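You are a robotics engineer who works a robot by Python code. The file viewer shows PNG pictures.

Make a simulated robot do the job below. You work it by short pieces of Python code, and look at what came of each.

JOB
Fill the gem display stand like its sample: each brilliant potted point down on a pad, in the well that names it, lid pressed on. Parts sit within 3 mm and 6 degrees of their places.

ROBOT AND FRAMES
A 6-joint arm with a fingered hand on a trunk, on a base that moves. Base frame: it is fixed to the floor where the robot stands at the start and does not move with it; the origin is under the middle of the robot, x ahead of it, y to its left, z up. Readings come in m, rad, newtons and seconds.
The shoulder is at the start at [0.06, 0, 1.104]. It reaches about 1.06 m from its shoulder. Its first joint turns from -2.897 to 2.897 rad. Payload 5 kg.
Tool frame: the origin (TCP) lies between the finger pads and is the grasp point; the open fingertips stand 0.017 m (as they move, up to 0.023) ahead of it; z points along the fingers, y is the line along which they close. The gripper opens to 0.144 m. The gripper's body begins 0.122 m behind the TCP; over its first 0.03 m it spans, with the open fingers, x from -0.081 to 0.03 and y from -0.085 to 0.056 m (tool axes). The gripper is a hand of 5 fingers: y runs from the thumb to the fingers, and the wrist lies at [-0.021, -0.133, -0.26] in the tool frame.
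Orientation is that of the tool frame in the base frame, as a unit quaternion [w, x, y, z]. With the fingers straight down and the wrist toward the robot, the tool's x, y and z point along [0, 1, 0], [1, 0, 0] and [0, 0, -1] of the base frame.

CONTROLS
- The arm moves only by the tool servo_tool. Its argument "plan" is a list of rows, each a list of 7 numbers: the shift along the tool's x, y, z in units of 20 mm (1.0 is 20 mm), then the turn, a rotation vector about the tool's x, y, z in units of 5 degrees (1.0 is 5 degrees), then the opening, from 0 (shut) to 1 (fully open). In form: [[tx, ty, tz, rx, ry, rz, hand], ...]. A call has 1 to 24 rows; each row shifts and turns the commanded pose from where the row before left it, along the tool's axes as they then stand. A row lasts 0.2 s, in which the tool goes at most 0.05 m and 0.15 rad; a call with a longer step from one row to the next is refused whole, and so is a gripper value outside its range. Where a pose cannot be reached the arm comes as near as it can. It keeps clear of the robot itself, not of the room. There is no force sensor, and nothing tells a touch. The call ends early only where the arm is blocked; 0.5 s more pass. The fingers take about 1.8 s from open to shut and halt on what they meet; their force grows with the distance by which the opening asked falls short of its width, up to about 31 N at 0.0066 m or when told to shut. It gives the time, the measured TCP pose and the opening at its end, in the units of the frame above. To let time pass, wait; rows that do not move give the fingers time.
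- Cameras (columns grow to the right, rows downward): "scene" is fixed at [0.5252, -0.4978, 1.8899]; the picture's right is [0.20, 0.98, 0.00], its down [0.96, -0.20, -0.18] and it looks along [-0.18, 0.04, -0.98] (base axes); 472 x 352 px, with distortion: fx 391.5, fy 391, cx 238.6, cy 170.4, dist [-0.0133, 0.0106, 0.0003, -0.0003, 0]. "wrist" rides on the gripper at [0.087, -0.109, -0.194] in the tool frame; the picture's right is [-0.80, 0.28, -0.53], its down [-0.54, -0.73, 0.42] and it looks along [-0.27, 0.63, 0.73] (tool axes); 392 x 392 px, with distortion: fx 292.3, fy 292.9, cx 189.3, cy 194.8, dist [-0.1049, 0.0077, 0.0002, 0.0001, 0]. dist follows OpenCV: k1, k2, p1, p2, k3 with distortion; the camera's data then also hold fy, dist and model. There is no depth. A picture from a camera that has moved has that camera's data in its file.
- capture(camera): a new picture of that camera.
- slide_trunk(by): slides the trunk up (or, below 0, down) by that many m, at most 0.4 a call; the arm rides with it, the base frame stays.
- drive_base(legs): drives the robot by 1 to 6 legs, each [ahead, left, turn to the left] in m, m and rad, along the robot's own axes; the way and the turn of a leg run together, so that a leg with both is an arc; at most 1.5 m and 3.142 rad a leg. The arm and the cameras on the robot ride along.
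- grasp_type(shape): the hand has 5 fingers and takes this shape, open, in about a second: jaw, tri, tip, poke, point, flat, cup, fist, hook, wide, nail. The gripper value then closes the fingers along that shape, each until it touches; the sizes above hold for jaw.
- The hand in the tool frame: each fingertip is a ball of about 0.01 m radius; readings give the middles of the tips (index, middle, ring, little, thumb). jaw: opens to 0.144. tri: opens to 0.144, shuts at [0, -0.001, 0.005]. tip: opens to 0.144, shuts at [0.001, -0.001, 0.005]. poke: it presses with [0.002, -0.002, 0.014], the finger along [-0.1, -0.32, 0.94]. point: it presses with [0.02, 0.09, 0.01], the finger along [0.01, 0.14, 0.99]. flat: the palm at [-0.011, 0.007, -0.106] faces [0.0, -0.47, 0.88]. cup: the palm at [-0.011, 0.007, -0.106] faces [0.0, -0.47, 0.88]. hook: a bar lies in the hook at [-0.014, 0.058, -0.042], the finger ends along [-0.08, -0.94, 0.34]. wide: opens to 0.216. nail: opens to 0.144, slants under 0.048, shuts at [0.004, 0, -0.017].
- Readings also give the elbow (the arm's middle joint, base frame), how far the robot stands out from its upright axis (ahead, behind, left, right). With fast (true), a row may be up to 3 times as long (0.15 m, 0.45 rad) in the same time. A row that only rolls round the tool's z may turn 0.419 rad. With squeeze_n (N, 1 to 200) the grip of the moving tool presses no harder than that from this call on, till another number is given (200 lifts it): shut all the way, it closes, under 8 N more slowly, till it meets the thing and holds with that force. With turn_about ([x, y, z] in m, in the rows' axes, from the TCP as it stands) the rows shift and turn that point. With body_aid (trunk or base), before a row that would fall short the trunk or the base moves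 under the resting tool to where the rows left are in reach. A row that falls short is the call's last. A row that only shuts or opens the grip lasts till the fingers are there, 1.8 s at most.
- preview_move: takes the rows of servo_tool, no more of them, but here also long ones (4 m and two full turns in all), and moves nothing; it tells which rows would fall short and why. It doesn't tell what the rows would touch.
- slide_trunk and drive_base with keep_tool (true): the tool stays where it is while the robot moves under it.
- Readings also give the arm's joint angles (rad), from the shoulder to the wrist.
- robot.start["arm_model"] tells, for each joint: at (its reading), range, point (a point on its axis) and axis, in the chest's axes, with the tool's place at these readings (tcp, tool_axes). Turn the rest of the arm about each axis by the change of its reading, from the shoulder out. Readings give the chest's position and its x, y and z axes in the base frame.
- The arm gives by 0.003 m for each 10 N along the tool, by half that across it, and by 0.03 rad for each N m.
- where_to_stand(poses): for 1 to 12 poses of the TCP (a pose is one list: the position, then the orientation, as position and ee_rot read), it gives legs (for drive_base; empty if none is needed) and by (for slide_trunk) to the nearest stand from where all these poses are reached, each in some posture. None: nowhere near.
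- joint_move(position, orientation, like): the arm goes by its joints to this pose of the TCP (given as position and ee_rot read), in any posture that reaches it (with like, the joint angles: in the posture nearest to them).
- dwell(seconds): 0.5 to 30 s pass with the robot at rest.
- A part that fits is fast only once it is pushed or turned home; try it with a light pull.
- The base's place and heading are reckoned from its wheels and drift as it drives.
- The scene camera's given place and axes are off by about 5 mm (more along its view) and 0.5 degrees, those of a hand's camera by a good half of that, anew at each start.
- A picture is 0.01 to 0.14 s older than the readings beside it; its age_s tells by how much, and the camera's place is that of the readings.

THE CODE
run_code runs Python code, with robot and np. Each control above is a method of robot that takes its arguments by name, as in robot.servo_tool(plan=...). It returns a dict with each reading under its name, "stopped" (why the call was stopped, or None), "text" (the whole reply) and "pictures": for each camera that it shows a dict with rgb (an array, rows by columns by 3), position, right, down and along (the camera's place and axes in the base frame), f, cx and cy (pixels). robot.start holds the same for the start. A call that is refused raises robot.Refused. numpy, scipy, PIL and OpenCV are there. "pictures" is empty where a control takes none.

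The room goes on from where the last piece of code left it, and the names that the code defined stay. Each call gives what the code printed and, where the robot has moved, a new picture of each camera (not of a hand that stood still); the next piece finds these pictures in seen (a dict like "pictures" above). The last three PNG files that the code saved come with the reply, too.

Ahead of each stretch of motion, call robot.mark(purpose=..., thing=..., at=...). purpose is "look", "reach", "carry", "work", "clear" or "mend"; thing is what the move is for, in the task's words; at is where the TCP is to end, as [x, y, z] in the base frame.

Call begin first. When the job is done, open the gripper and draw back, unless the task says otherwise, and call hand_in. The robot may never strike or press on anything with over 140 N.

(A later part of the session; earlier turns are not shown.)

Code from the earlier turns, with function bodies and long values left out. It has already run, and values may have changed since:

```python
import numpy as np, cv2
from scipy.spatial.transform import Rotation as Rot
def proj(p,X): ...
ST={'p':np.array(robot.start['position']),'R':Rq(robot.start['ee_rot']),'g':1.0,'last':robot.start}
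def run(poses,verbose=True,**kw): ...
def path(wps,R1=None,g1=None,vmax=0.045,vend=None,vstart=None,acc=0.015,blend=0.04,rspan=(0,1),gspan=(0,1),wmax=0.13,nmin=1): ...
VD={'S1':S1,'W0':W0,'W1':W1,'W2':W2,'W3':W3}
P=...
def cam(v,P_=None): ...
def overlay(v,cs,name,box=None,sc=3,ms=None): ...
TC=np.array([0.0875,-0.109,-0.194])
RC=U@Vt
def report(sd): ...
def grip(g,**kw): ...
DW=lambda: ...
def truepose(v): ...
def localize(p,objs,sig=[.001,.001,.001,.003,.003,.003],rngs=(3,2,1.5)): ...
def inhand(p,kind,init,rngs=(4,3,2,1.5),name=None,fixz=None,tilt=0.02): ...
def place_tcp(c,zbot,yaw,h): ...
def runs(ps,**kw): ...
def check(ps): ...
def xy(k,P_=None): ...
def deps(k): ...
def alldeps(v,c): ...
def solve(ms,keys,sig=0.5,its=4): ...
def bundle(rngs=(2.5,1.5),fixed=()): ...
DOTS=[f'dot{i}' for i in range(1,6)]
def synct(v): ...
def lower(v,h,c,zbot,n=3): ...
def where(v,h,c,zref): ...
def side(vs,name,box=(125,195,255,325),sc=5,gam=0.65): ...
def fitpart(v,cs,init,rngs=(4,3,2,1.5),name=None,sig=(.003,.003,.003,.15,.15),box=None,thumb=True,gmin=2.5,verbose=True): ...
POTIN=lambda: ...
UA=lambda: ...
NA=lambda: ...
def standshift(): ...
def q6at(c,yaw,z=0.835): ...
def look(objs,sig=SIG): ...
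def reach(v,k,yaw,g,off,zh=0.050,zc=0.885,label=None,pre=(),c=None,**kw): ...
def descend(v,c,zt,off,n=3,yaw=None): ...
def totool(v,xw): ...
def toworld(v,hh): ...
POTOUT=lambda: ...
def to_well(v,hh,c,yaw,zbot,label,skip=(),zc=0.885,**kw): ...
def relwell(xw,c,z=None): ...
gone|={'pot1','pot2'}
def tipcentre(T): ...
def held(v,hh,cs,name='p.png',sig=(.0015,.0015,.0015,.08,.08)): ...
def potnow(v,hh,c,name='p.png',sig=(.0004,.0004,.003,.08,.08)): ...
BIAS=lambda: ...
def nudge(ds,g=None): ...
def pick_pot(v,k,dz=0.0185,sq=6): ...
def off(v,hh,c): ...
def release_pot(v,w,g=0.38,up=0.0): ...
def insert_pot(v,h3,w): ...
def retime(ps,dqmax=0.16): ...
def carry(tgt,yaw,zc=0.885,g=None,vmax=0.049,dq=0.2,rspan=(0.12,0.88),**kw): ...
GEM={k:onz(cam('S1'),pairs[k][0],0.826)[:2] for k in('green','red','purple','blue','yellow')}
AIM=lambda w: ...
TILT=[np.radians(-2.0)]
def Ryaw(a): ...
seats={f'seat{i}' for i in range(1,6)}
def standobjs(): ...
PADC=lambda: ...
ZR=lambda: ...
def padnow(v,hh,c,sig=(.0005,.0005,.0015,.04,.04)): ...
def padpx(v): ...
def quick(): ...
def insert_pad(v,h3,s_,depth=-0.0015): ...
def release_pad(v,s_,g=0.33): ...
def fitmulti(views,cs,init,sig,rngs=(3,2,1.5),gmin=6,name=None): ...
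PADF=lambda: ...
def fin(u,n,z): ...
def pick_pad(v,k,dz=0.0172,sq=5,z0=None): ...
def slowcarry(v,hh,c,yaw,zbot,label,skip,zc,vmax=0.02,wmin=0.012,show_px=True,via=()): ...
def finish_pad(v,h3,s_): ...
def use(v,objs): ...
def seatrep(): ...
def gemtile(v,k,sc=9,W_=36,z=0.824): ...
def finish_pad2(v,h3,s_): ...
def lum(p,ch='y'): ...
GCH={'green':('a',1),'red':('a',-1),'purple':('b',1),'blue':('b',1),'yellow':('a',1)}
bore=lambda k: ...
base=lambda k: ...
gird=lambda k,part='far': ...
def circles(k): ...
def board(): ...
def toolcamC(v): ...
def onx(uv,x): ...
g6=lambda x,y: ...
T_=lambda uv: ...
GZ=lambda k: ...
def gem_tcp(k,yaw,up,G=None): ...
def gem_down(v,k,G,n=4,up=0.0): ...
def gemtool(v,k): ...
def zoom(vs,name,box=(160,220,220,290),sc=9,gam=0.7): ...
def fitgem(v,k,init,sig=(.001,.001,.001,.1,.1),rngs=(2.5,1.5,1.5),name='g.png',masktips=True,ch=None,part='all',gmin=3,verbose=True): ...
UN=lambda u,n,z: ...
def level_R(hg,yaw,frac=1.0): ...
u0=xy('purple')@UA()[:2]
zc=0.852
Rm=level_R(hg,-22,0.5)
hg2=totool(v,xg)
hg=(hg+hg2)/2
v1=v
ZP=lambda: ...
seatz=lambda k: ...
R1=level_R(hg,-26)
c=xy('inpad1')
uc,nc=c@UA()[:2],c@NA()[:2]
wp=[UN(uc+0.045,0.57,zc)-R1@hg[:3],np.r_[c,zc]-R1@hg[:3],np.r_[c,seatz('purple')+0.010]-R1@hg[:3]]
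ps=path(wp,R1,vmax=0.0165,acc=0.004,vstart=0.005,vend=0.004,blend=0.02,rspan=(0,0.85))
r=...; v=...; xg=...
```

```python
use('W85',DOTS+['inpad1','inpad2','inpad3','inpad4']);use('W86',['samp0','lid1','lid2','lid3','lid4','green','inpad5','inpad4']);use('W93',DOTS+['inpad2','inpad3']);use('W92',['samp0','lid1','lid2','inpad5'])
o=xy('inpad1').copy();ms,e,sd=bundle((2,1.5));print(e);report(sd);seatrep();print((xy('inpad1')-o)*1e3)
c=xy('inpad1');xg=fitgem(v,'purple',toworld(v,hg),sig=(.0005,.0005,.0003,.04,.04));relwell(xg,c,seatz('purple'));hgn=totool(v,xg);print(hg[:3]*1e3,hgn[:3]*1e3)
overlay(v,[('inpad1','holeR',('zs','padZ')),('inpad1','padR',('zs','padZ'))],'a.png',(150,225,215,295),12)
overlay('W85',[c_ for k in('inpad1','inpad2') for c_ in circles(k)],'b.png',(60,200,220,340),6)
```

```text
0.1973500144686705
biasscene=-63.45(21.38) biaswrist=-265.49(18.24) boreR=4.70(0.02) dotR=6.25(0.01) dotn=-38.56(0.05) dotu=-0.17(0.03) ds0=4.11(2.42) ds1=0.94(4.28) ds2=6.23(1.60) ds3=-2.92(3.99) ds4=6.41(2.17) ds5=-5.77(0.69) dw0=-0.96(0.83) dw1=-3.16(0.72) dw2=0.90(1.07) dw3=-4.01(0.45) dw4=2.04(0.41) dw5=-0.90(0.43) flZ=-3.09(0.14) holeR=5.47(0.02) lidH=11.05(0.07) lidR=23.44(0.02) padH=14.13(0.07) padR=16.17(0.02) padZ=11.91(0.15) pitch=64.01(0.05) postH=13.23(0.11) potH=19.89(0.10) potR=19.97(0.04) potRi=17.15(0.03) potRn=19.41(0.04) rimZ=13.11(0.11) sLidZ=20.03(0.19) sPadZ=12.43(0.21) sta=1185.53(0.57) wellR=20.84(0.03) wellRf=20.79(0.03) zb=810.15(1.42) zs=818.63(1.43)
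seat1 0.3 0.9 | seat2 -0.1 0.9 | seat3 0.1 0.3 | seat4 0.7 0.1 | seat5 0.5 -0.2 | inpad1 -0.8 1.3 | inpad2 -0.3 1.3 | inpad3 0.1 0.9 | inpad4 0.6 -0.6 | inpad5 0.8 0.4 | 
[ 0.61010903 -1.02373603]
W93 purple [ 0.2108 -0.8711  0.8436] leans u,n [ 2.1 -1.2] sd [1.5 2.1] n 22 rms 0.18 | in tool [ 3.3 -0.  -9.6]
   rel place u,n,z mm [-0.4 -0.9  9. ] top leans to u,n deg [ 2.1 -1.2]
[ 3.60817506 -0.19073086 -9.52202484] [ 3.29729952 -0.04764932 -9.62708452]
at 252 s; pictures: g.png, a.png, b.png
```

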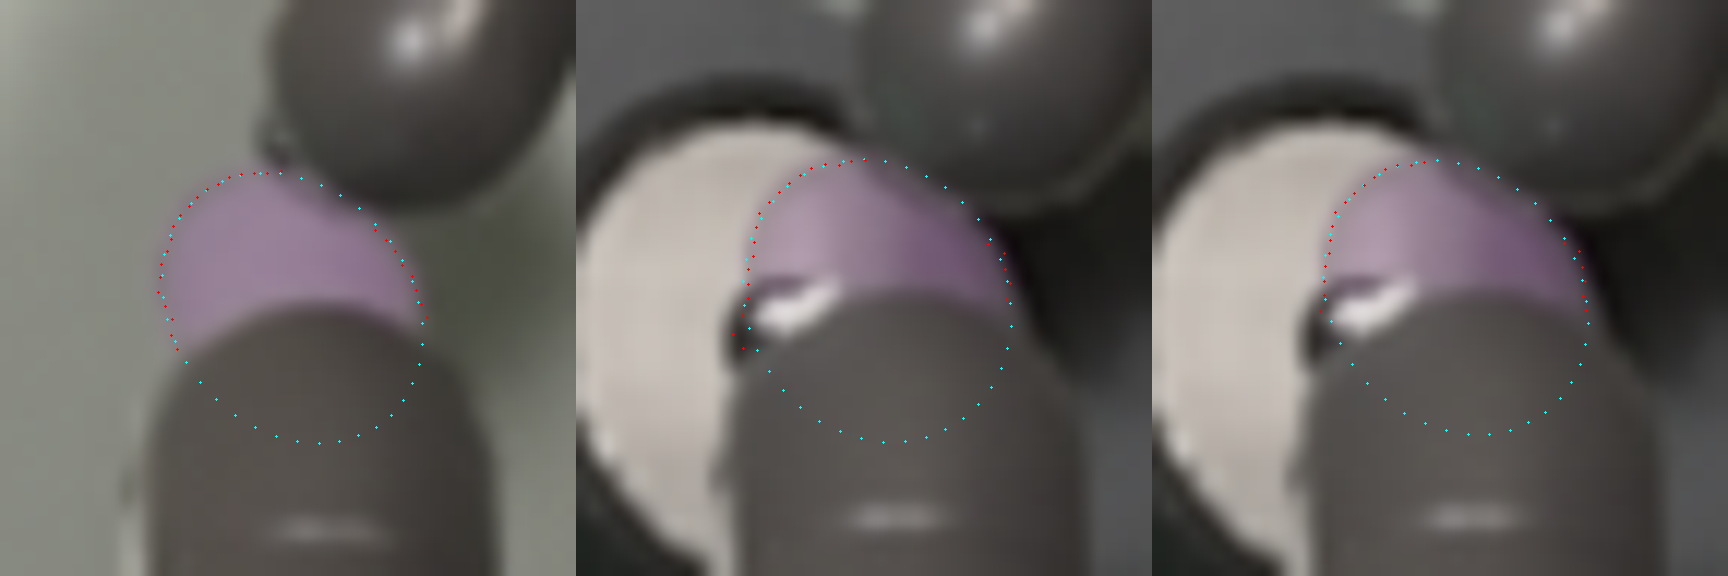

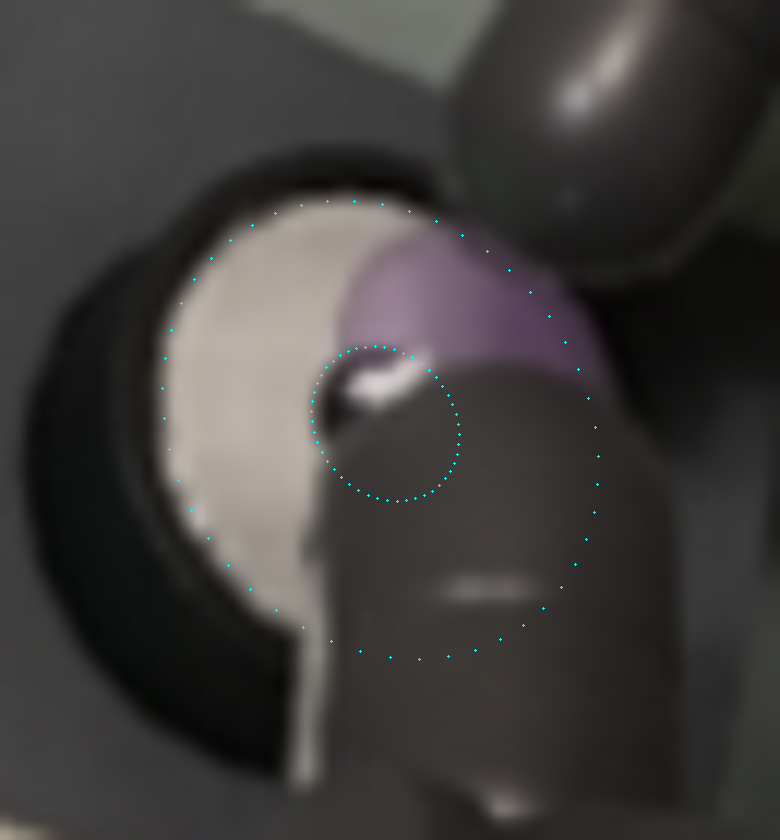

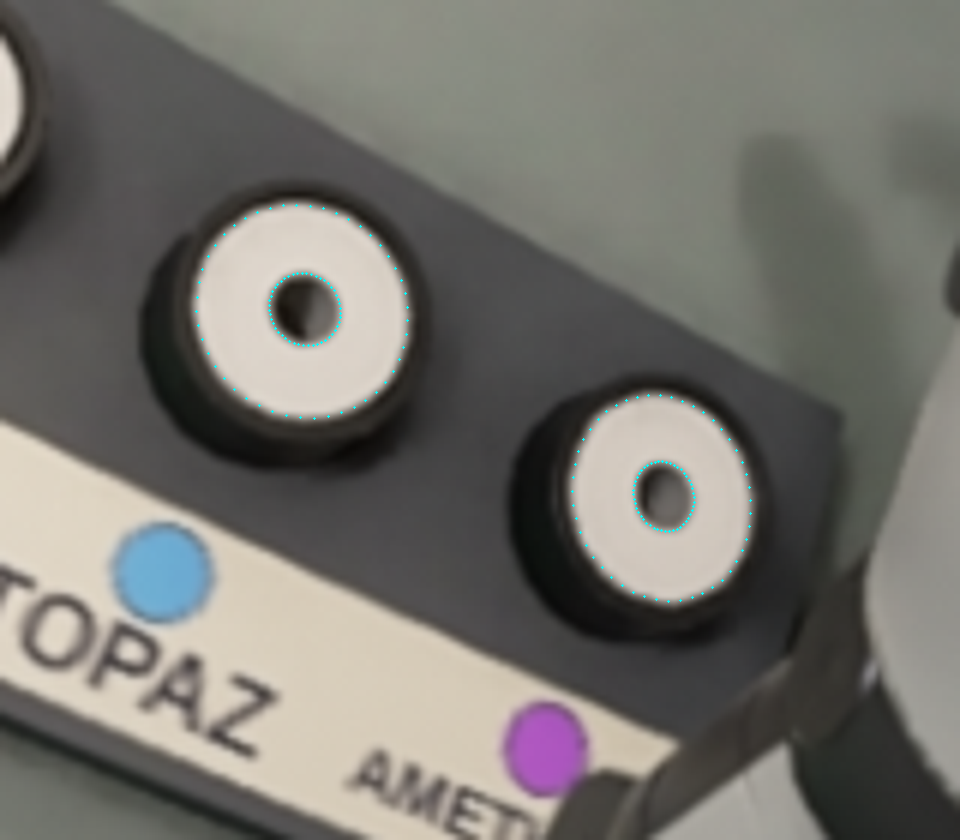

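```python
FIX=[f'dw{i}' for i in range(6)]+[f'ds{i}' for i in range(6)]
def lower_gem(v,hg,c,z,n=2,dlean=(0,0)):
    synct(v);cur=ST['p']+ST['R']@hg[:3];d=np.r_[c,z]-cur;out=[]
    a_=np.radians(dlean[0])*UA()+np.radians(dlean[1])*NA();rv=np.cross([0,0,1.],a_)
    for i in range(1,n+1):
        t=i/n;a=min(1,t*n/max(1,n-1)) if n>1 else 1;R=Rot.from_rotvec(rv*a).as_matrix()@ST['R']
        out.append((cur+np.r_[d[:2]*a,d[2]*(1-(1-t)**1.5)]-R@hg[:3],R,ST['g']))
    return out
def gemnow(v,k,hg,c):
    x0=toworld(v,hg);xg=fitgem(v,k,x0,sig=(.0004,.0004,.0002,.03,.03));relwell(x0,c,seatz(k));relwell(xg,c,seatz(k));return xg
hg=np.r_[hgn[:3],(hg[3:]+hgn[3:])/2];hg[3:]/=np.linalg.norm(hg[3:]);relwell(toworld(v,hg),c,seatz('purple'))
r=run(lower_gem(v,hg,c,seatz('purple')+0.003,3,dlean=(-1.2,0)));v1=v
v=look([k for k in standobjs() if k!='inpad1']);xg=gemnow(v,'purple',hg,c);overlay(v,[('inpad1','holeR',('zs','padZ')),('inpad1','padR',('zs','padZ'))],'a.png',(150,225,215,295),12)
```

```text
rel place u,n,z mm [-0.4 -0.9  9. ] top leans to u,n deg [ 1.  -0.6]
t 253.3 n 3 pos [0.2122, -0.8727, 0.8275] err mm [ 0.8  0.2 -0.1] rot deg [0.08 0.35 0.15] w 0.0104 stop None
W94 rms 0.2 n 200 true [ 0.2122 -0.8728  0.8277] | camread-true [-0.9  0.2 -0.6] read-true [-0.   0.1 -0.2] | tilt [ 8.69 -2.52  0.49] yaw -26.6 camread rot [ 0.03  0.03 -0.06]
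W94 purple [ 0.2125 -0.8709  0.8376] leans u,n [-1.4  0.1] sd [1.1 1.6] n 24 rms 0.16 | in tool [ 3.3 -0.2 -9.6]
   rel place u,n,z mm [0.4 0.7 3.1] top leans to u,n deg [-0.3 -0.5]
   rel place u,n,z mm [0.4 0.6 3.1] top leans to u,n deg [-1.4  0.1]
at 253 s; pictures: scene, wrist, g.png, a.png
```

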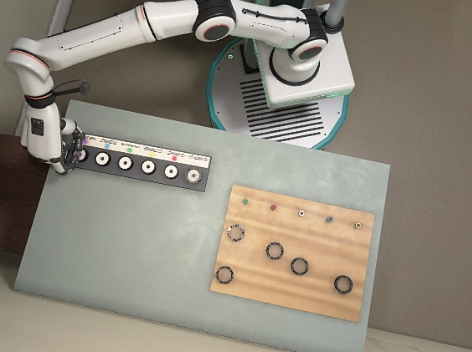

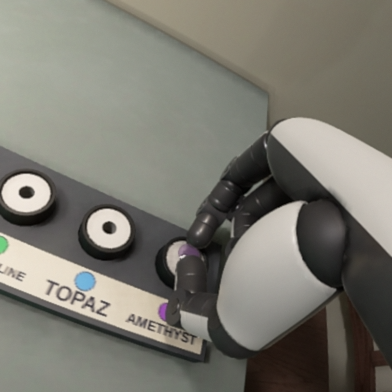

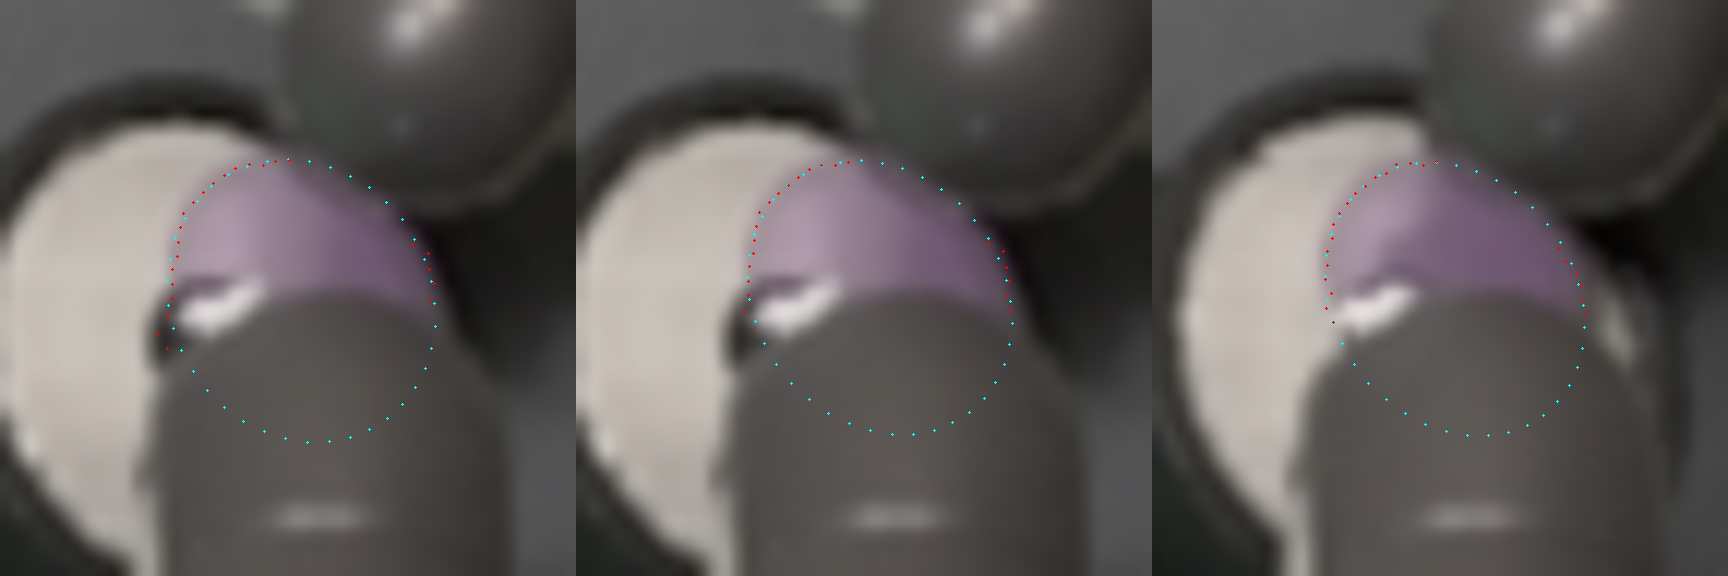

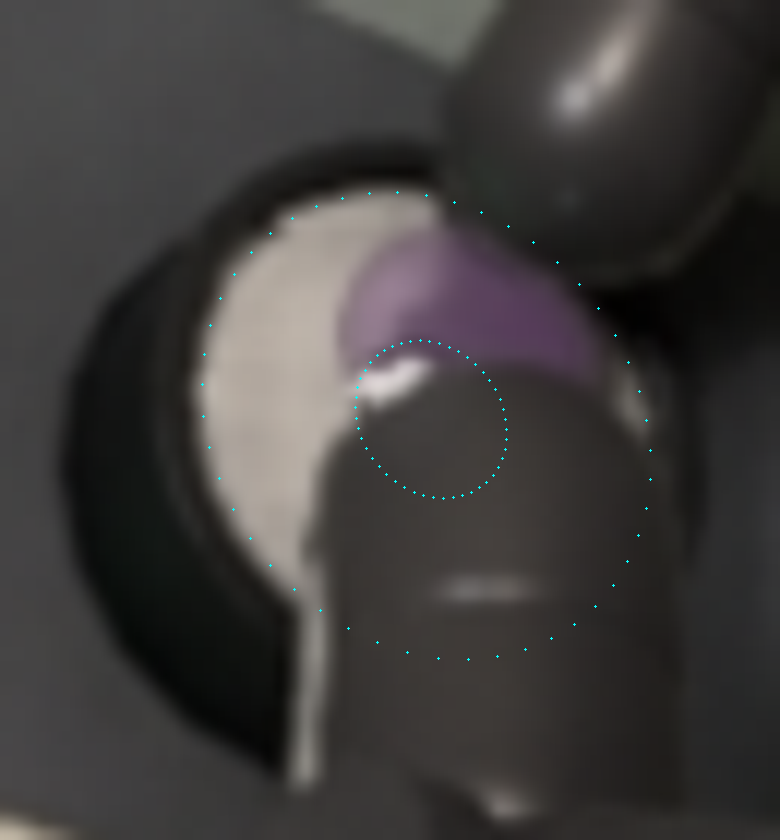

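```python
def shrink(d,s_=0.0003):
    L=np.linalg.norm(d);return d*max(0.5,1-s_/max(L,1e-9))
def seat_gem(v,k,hg,c,up=0.0004,n=2):
    cur=toworld(v,hg)[:2];r=run(lower_gem(v,hg,cur+shrink(c-cur),seatz(k)+up,n));print(r['fingertips'][0],r['fingertips'][4]);return r
r=seat_gem(v,'purple',hg,c)
v=look([k for k in standobjs() if k!='inpad1']);xg=gemnow(v,'purple',hg,c);overlay(v,[('inpad1','holeR',('zs','padZ')),('inpad1','padR',('zs','padZ'))],'a.png',(150,225,215,295),12)
```

```text
t 254.2 n 2 pos [0.2104, -0.8731, 0.8252] err mm [-1.3 -0.3  0.2] rot deg [-0.12  0.31  0.11] w 0.0104 stop None
[0.0034, 0.0147, -0.016] [0.0021, -0.0161, -0.0196]
W95 rms 0.19 n 200 true [ 0.2116 -0.8726  0.8251] | camread-true [-0.1  0.8 -0.5] read-true [-1.2 -0.5  0.1] | tilt [ 8.74 -2.42  0.49] yaw -26.5 camread rot [0.02 0.03 0.02]
W95 purple [ 0.2121 -0.8708  0.8351] leans u,n [-1.2  0.1] sd [1.2 1.6] n 23 rms 0.33 | in tool [ 3.4  0.  -9.6]
   rel place u,n,z mm [0.3 0.1 0.5] top leans to u,n deg [-0.4 -0.4]
   rel place u,n,z mm [0.4 0.2 0.5] top leans to u,n deg [-1.2  0.1]
at 254 s; pictures: scene, wrist, g.png, a.png
```

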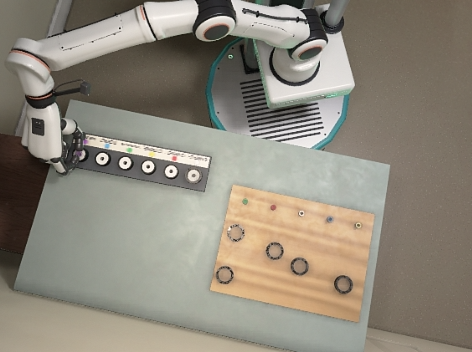

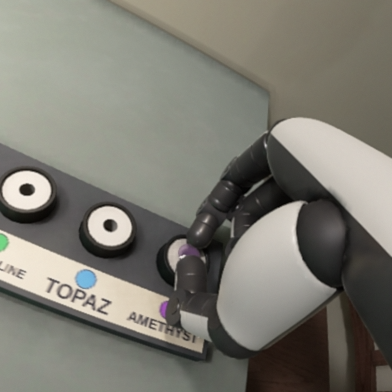

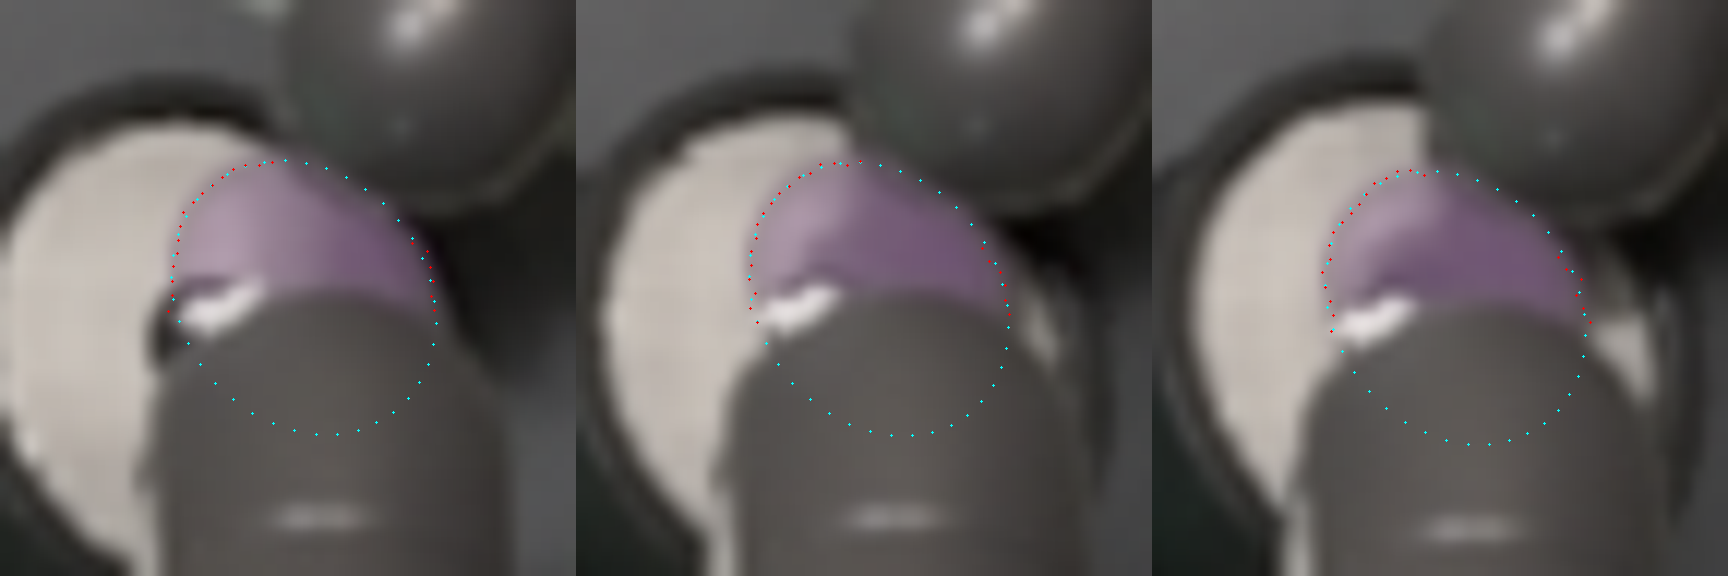

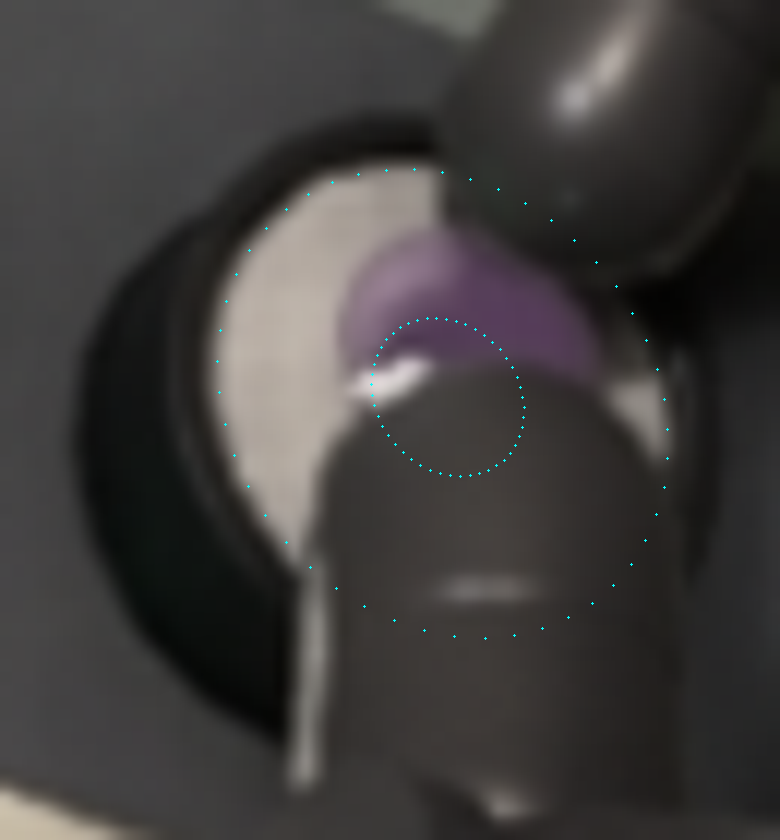

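```python
print(v,hg,c,ST['p'],ST['g'],TILT)
print(seats,gone)
robot.mark(purpose='clear',thing='amethyst brilliant',at=list(ST['p']+[0,0,0.03]))
synct(v)
r=run(grip(0.115));print(r['fingertips'],r['opening'] if 'opening' in r else None)
v=look([o for o in standobjs() if 'inpad1' not in str(o)])
xg=fitgem(v,'purple',np.r_[c,seatz('purple')],sig=(.001,.001,.0005,.1,.1));relwell(xg,c,seatz('purple'))
side([v],'a.png',box=(100,170,290,350),sc=5)
```

```text
W95 [ 3.29729952e-03 -4.76493238e-05 -9.62708452e-03  1.48170070e-01
  3.33789560e-02 -9.88398440e-01] [ 0.21178439 -0.87108782] [ 0.21170148 -0.87283213  0.82496942] 0.0 [np.float64(-0.06981317007977318)]
{'inpad1', 'inpad4', 'inpad3', 'inpad2', 'inpad5'} {'pot5', 'pot2', 'pot3', 'pad4', 'pot7', 'pad5', 'pot4', 'pot1', 'pad3', 'pot6', 'pad2', 'pad6', 'pad1', 'purple'}
t 255.3 n 1 pos [0.2103, -0.8731, 0.8254] err mm [-1.3 -0.5  0.3] rot deg [-0.17  0.23  0.01] w 0.0167 stop None
[[0.0036, 0.0186, -0.0161], [-0.0121, -0.0047, -0.0702], [-0.0353, -0.009, -0.0809], [-0.0515, -0.0121, -0.09], [0.0021, -0.0197, -0.0187]] None
W96 rms 0.2 n 200 true [ 0.2115 -0.8725  0.8252] | camread-true [-0.1  0.8 -0.4] read-true [-1.2 -0.6  0.2] | tilt [ 8.73 -2.42  0.49] yaw -26.49 camread rot [0.02 0.02 0.01]
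W96 purple [ 0.2117 -0.8708  0.8344] leans u,n [-9.8 -2.6] sd [1. 2.] n 40 rms 0.28 | in tool [ 3.  -0.2 -8.8]
   rel place u,n,z mm [ 0.2 -0.2 -0.1] top leans to u,n deg [-9.8 -2.6]
at 256 s; pictures: scene, wrist, g.png, a.png
```

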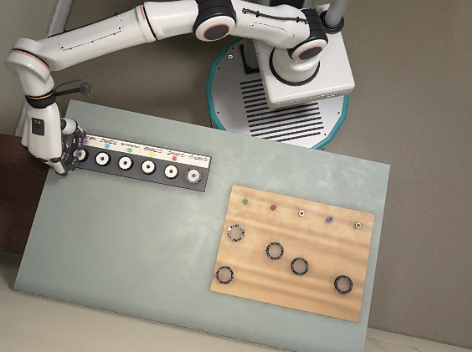

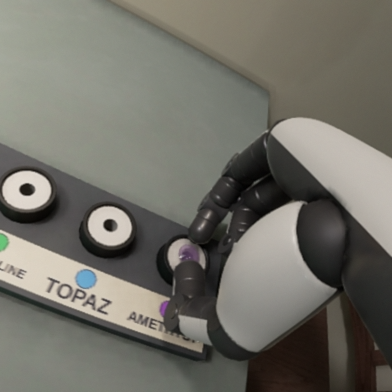

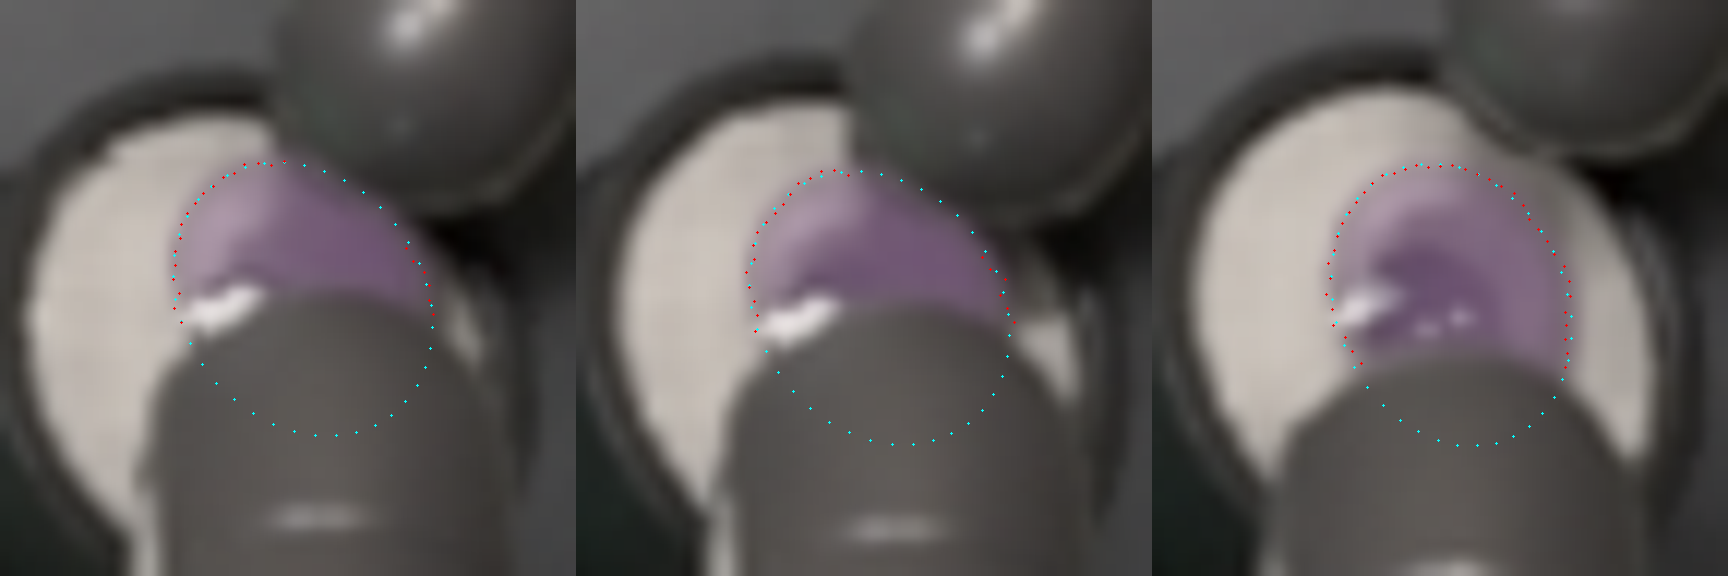

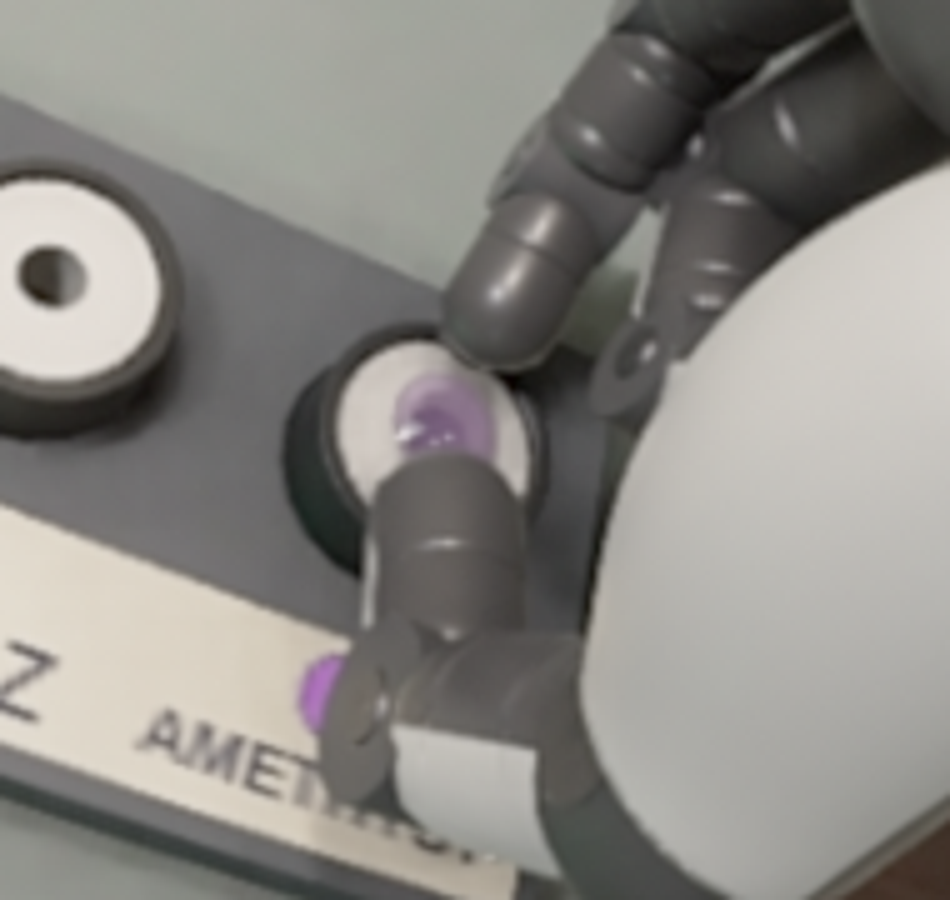

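```python
seats.discard('inpad1')
synct(v)
ps=path([ST['p']+[0,0,0.028]],vmax=0.012,acc=0.006)
print(len(ps));r=run(ps)
v=look(standobjs())
xg=fitgem(v,'purple',np.r_[c,seatz('purple')],sig=(.001,.001,.0005,.2,.2));relwell(xg,c,seatz('purple'))
side([v],'a.png',box=(120,210,230,320),sc=9)
print(GCH)
```

```text
4
t 257.2 n 4 pos [0.2102, -0.8735, 0.8538] err mm [-1.3 -1.   0.6] rot deg [-0.16  0.23 -0.  ] w 0.0173 stop None
W97 rms 0.21 n 213 true [ 0.2118 -0.8727  0.8537] | camread-true [-0.6 -0.1 -0.3] read-true [-1.6 -0.8  0.1] | tilt [ 8.58 -2.31  0.47] yaw -26.57 camread rot [-0.    0.04  0.01]
W97 purple [ 0.2118 -0.8711  0.8346] leans u,n [-3.6  0.8] sd [2.7 2.1] n 34 rms 0.19 | in tool [-1.5 -1.5 19.1]
   rel place u,n,z mm [-0.  0.  0.] top leans to u,n deg [-3.6  0.8]
{'green': ('a', 1), 'red': ('a', -1), 'purple': ('b', 1), 'blue': ('b', 1), 'yellow': ('a', 1)}
at 257 s; pictures: scene, wrist, g.png, a.png
```

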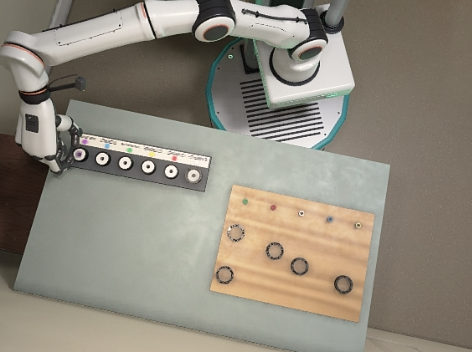

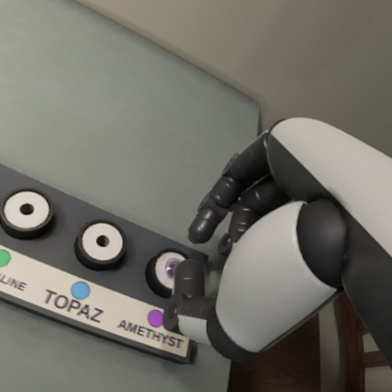

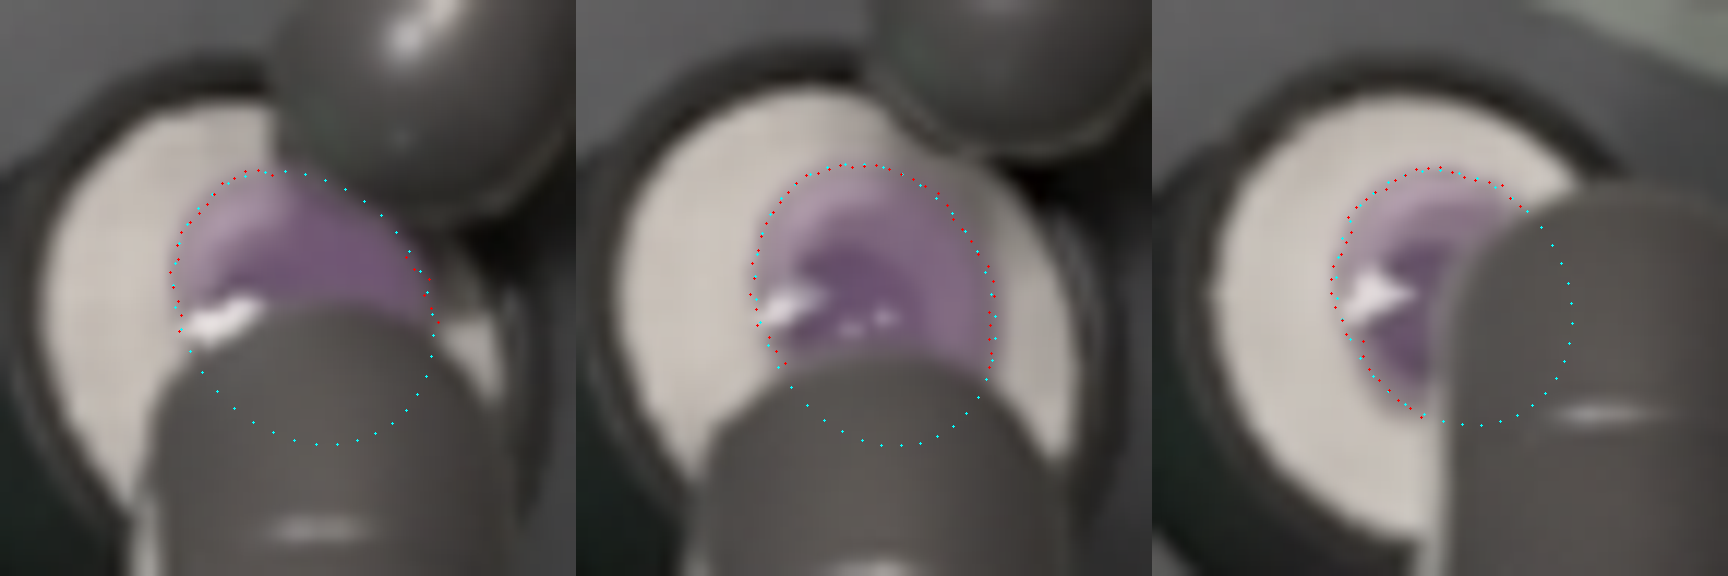

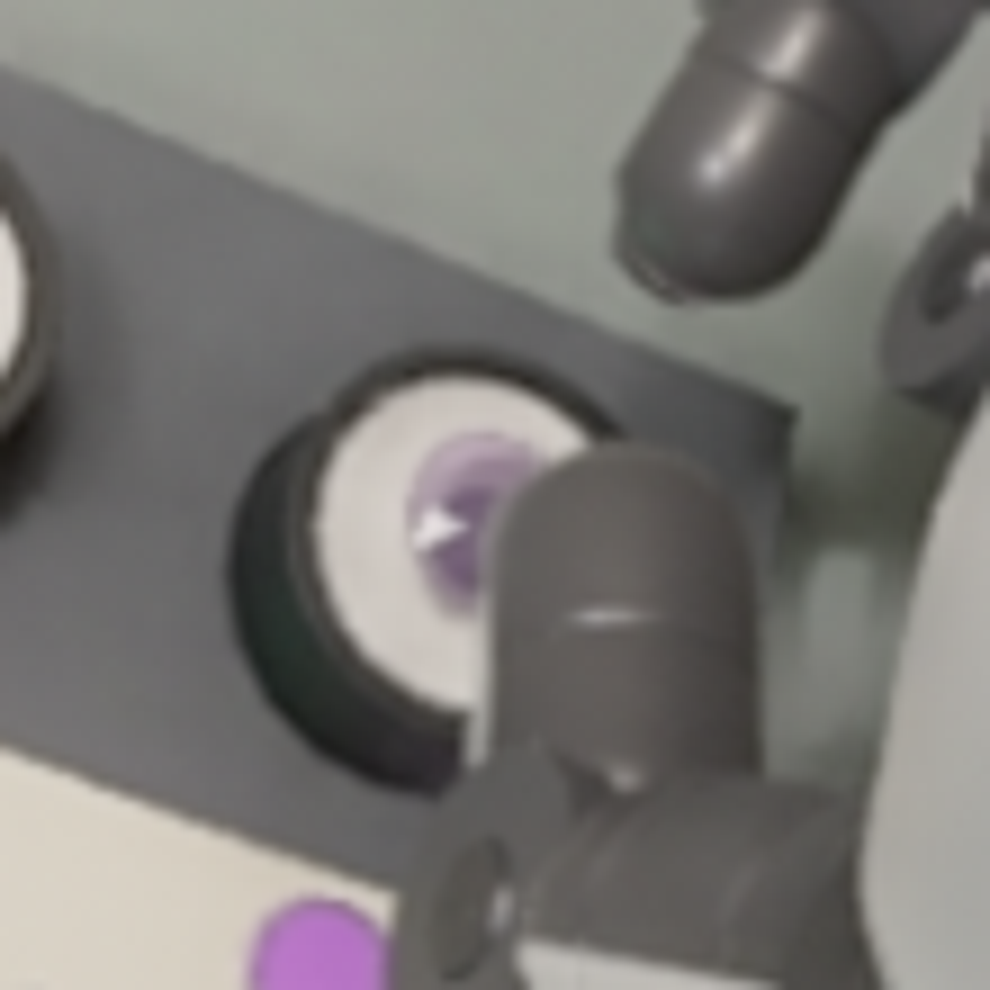

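```python
def camat(p,R):
    C=dict(cam(v));Rc=R@RC;C['position']=p+R@TC;C['right'],C['down'],C['along']=Rc[:,0],Rc[:,1],Rc[:,2];return C
print(cam(v).keys())
tp,tR=truepose(v)
G=np.r_[c,seatz('purple')]
print(proj(cam(v),G),proj(camat(tp,tR),G))
for z in (0.86,0.875,0.885,0.90):
  for du in (0,-0.01,-0.02):
    for nm,R in (('tilt',tR),('lev',Ryaw(-26))):
        p=np.r_[tp[:2],z]+du*UA();C=camat(p,R);print(z,du,nm,proj(C,G).round(0),round(np.linalg.norm(G-C['position']),3), round(np.degrees(np.arccos(abs((G-C['position'])[2])/np.linalg.norm(G-C['position'])))))
print({k:P[k] for k in P if any(g in k for g in GEM)})
```

```text
dict_keys(['position', 'right', 'down', 'along', 'f', 'cx', 'cy', 'fy', 'dist', 'model', 'age_s', 'rgb', 'rgbf', 'name', 'cam', 'tp', 'tR', 'tips', 'w', 'q', 'Lc', 'mask', 'Ly', 'Lb'])
[174.78904751 268.18714261] [174.3545053  265.47771249]
0.86 0 tilt [172. 268.] 0.26 30
0.86 0 lev [168. 267.] 0.259 35
0.86 -0.01 tilt [161. 264.] 0.258 29
0.86 -0.01 lev [158. 262.] 0.255 34
0.86 -0.02 tilt [151. 259.] 0.256 28
0.86 -0.02 lev [148. 257.] 0.252 33
0.875 0 tilt [165. 273.] 0.273 28
0.875 0 lev [159. 272.] 0.271 33
0.875 -0.01 tilt [155. 269.] 0.271 27
0.875 -0.01 lev [150. 267.] 0.268 32
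0.875 -0.02 tilt [145. 265.] 0.269 26
0.875 -0.02 lev [140. 262.] 0.265 31
0.885 0 tilt [162. 277.] 0.282 27
0.885 0 lev [154. 275.] 0.279 32
0.885 -0.01 tilt [152. 273.] 0.28 26
0.885 -0.01 lev [145. 270.] 0.276 31
0.885 -0.02 tilt [142. 269.] 0.278 26
0.885 -0.02 lev [135. 266.] 0.273 30
0.9 0 tilt [156. 282.] 0.296 26
0.9 0 lev [147. 279.] 0.292 31
0.9 -0.01 tilt [147. 278.] 0.294 25
0.9 -0.01 lev [138. 275.] 0.289 30
0.9 -0.02 tilt [137. 274.] 0.292 24
0.9 -0.02 lev [129. 270.] 0.286 29
{'green_x': 0.42728847640444445, 'green_y': -0.4496235613684042, 'greenR': 0.007519566600767358, 'greenZ': 0.016245552153039956, 'red_x': 0.458121496649632, 'red_y': -0.37791804448506316, 'redR': 0.007116835539621715, 'redZ': 0.015968856590353676, 'purple_x': 0.4888933723510641, 'purple_y': -0.3061912215382839, 'purpleR': 0.009301493658112127, 'purpleZ': 0.017911273137553075, 'blue_x': 0.5196621011269449, 'blue_y': -0.2344914198555585, 'blueR': 0.008156665605490948, 'blueZ': 0.01713157099154942, 'yellow_x': 0.5504125728360424, 'yellow_y': -0.16285818666151533, 'yellowR': 0.00843017128164196, 'yellowZ': 0.018442128751098297}
at 257 s; pictures: none, as the robot has not moved
```

```python
synct(v)
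robot.mark(purpose='clear',thing='amethyst brilliant',at=[ST['p'][0],ST['p'][1],0.882])
ps=path([np.r_[ST['p'][:2],0.882]],Ryaw(-26),vmax=0.015,acc=0.008)
print(len(ps));r=run(ps)
v=look(standobjs())
xg=fitgem(v,'purple',np.r_[c,seatz('purple')],sig=(.001,.001,.0005,.2,.2),masktips=False);relwell(xg,c,seatz('purple'))
side([v],'a.png',box=(115,235,195,315),sc=12)
```

```text
3
t 258.3 n 3 pos [0.2101, -0.8729, 0.8809] err mm [-1.7 -0.2 -1.1] rot deg [ 0.19  0.05 -0.08] w 0.0173 stop None
W98 rms 0.2 n 183 true [ 0.2106 -0.873   0.8806] | camread-true [-1.3 -1.  -0.1] read-true [-0.5  0.1  0.3] | tilt [ 0.22 -0.17  0.02] yaw -26.12 camread rot [-0.02  0.03 -0.03]
W98 purple [ 0.212  -0.8713  0.8343] leans u,n [-11.    3.2] sd [0.9 1.2] n 60 rms 0.25 | in tool [ 2.  -2.8 46.2]
   rel place u,n,z mm [-0.1  0.3 -0.2] top leans to u,n deg [-11.    3.2]
at 258 s; pictures: scene, wrist, g.png, a.png
```

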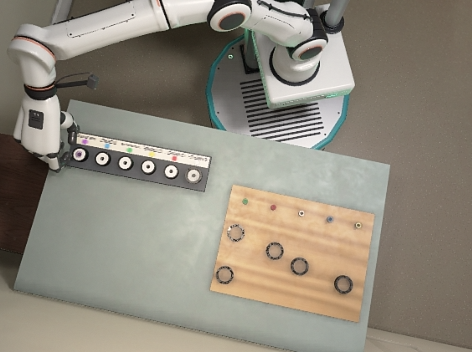

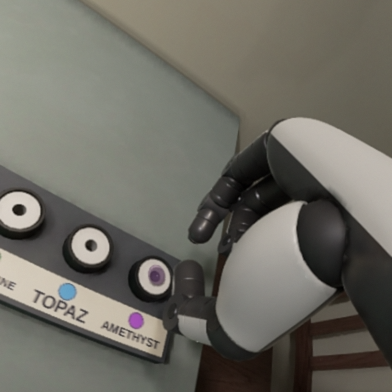

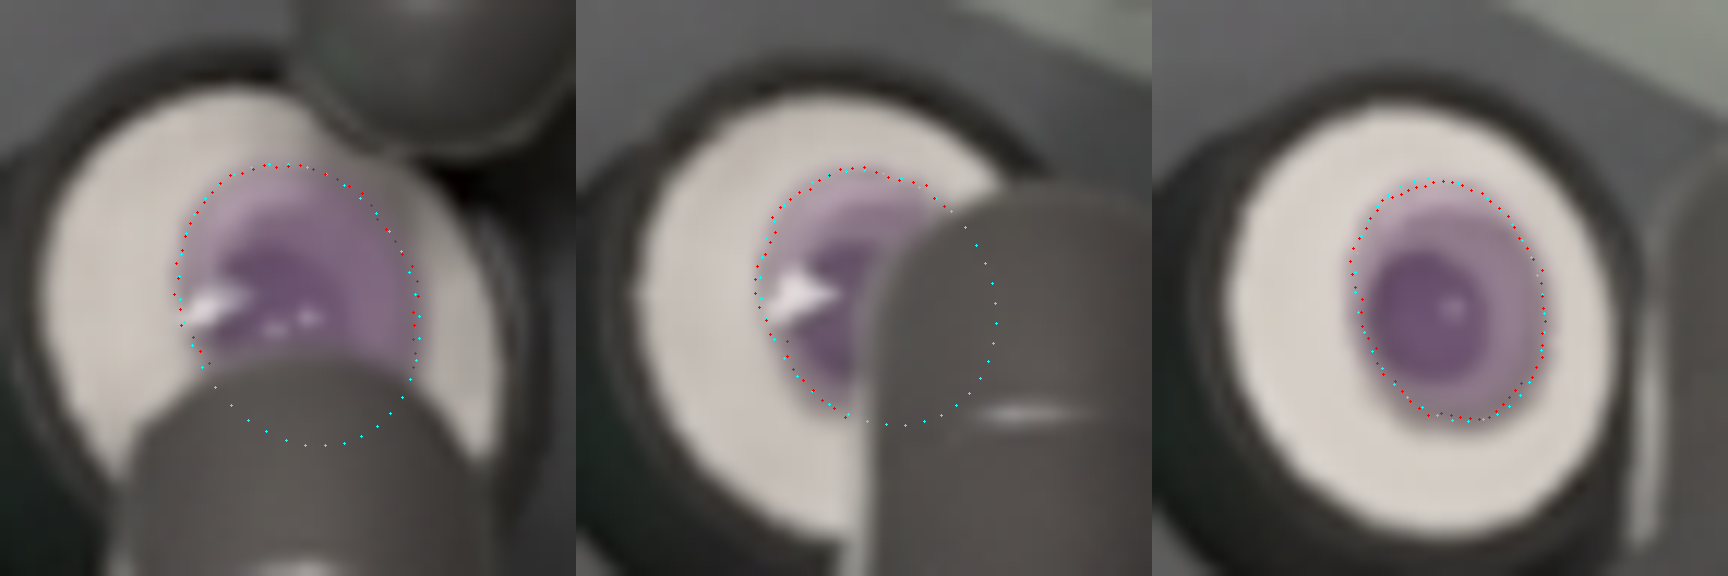

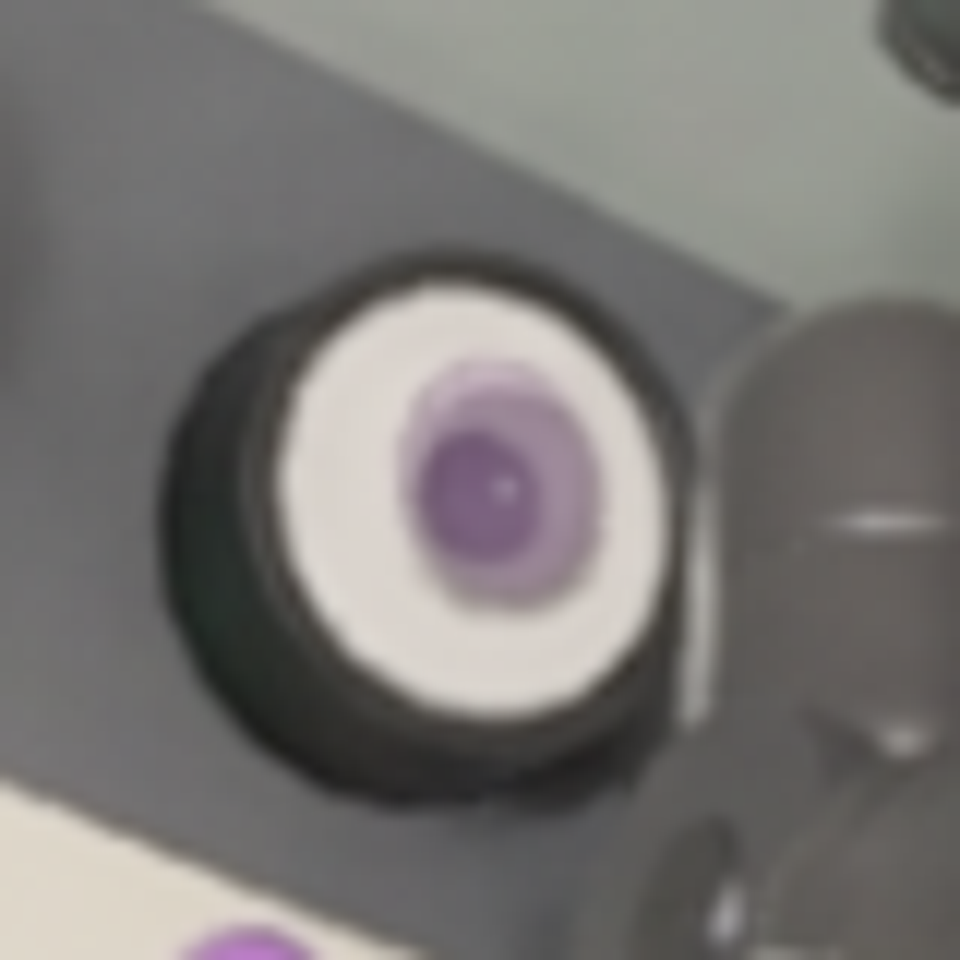

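```python
for i in range(84,99):
    n=f'W{i}'
    if n in VD:
        p=VD[n];tp,tR=truepose(n);print(n,(p['tips'][0]*1e3).round(1),(p['tips'][4]*1e3).round(1),p['w'],tp.round(4))
side(['W88','W89','W90','W91'],'a.png',box=(160,228,216,284),sc=8)
side(['W93','W94','W95','W96'],'b.png',box=(160,228,216,284),sc=8)
```

```text
W84 [12.4 33.8  4.9] [  0.4 -35.9   4.8] 0.0492 [ 0.2133 -0.869   0.8462]
W85 [ 1.4 79.7  3.2] [ -0.2 -81.6   3. ] 0.1355 [ 0.2184 -0.8566  0.8827]
W86 [  4.2  18.9 -16. ] [  2.9 -22.4 -18.2] 0.0196 [ 0.3808 -0.542   0.8737]
W87 [  4.2  18.9 -16. ] [  3.3 -19.7 -18.5] 0.0173 [ 0.4928 -0.3122  0.8358]
W88 [  4.2  18.9 -16. ] [  3.3 -19.7 -18.5] 0.0173 [ 0.4875 -0.3101  0.8161]
W89 [  4.3  15.5 -16. ] [  2.1 -16.1 -19.6] 0.0107 [ 0.4883 -0.3099  0.8178]
W90 [  4.3  15.5 -16. ] [  2.1 -16.1 -19.6] 0.0105 [ 0.4875 -0.3103  0.8199]
W91 [  4.3  15.5 -16. ] [  2.1 -16.1 -19.6] 0.0105 [ 0.4875 -0.3098  0.8321]
W92 [  4.3  15.5 -16. ] [  2.1 -16.1 -19.6] 0.0105 [ 0.3962 -0.5955  0.8425]
W93 [  3.4  14.7 -16. ] [  2.1 -16.1 -19.6] 0.0104 [ 0.2103 -0.8731  0.8336]
W94 [  3.4  14.7 -16. ] [  2.1 -16.1 -19.6] 0.0104 [ 0.2122 -0.8728  0.8277]
W95 [  3.4  14.7 -16. ] [  2.1 -16.1 -19.6] 0.0104 [ 0.2116 -0.8726  0.8251]
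W96 [  3.6  18.6 -16.1] [  2.1 -19.7 -18.7] 0.0167 [ 0.2115 -0.8725  0.8252]
W97 [  3.6  18.6 -16.1] [  2.1 -19.7 -18.7] 0.0173 [ 0.2118 -0.8727  0.8537]
W98 [  3.6  18.6 -16.1] [  2.1 -19.7 -18.7] 0.0173 [ 0.2106 -0.873   0.8806]
at 258 s; pictures: a.png, b.png
```

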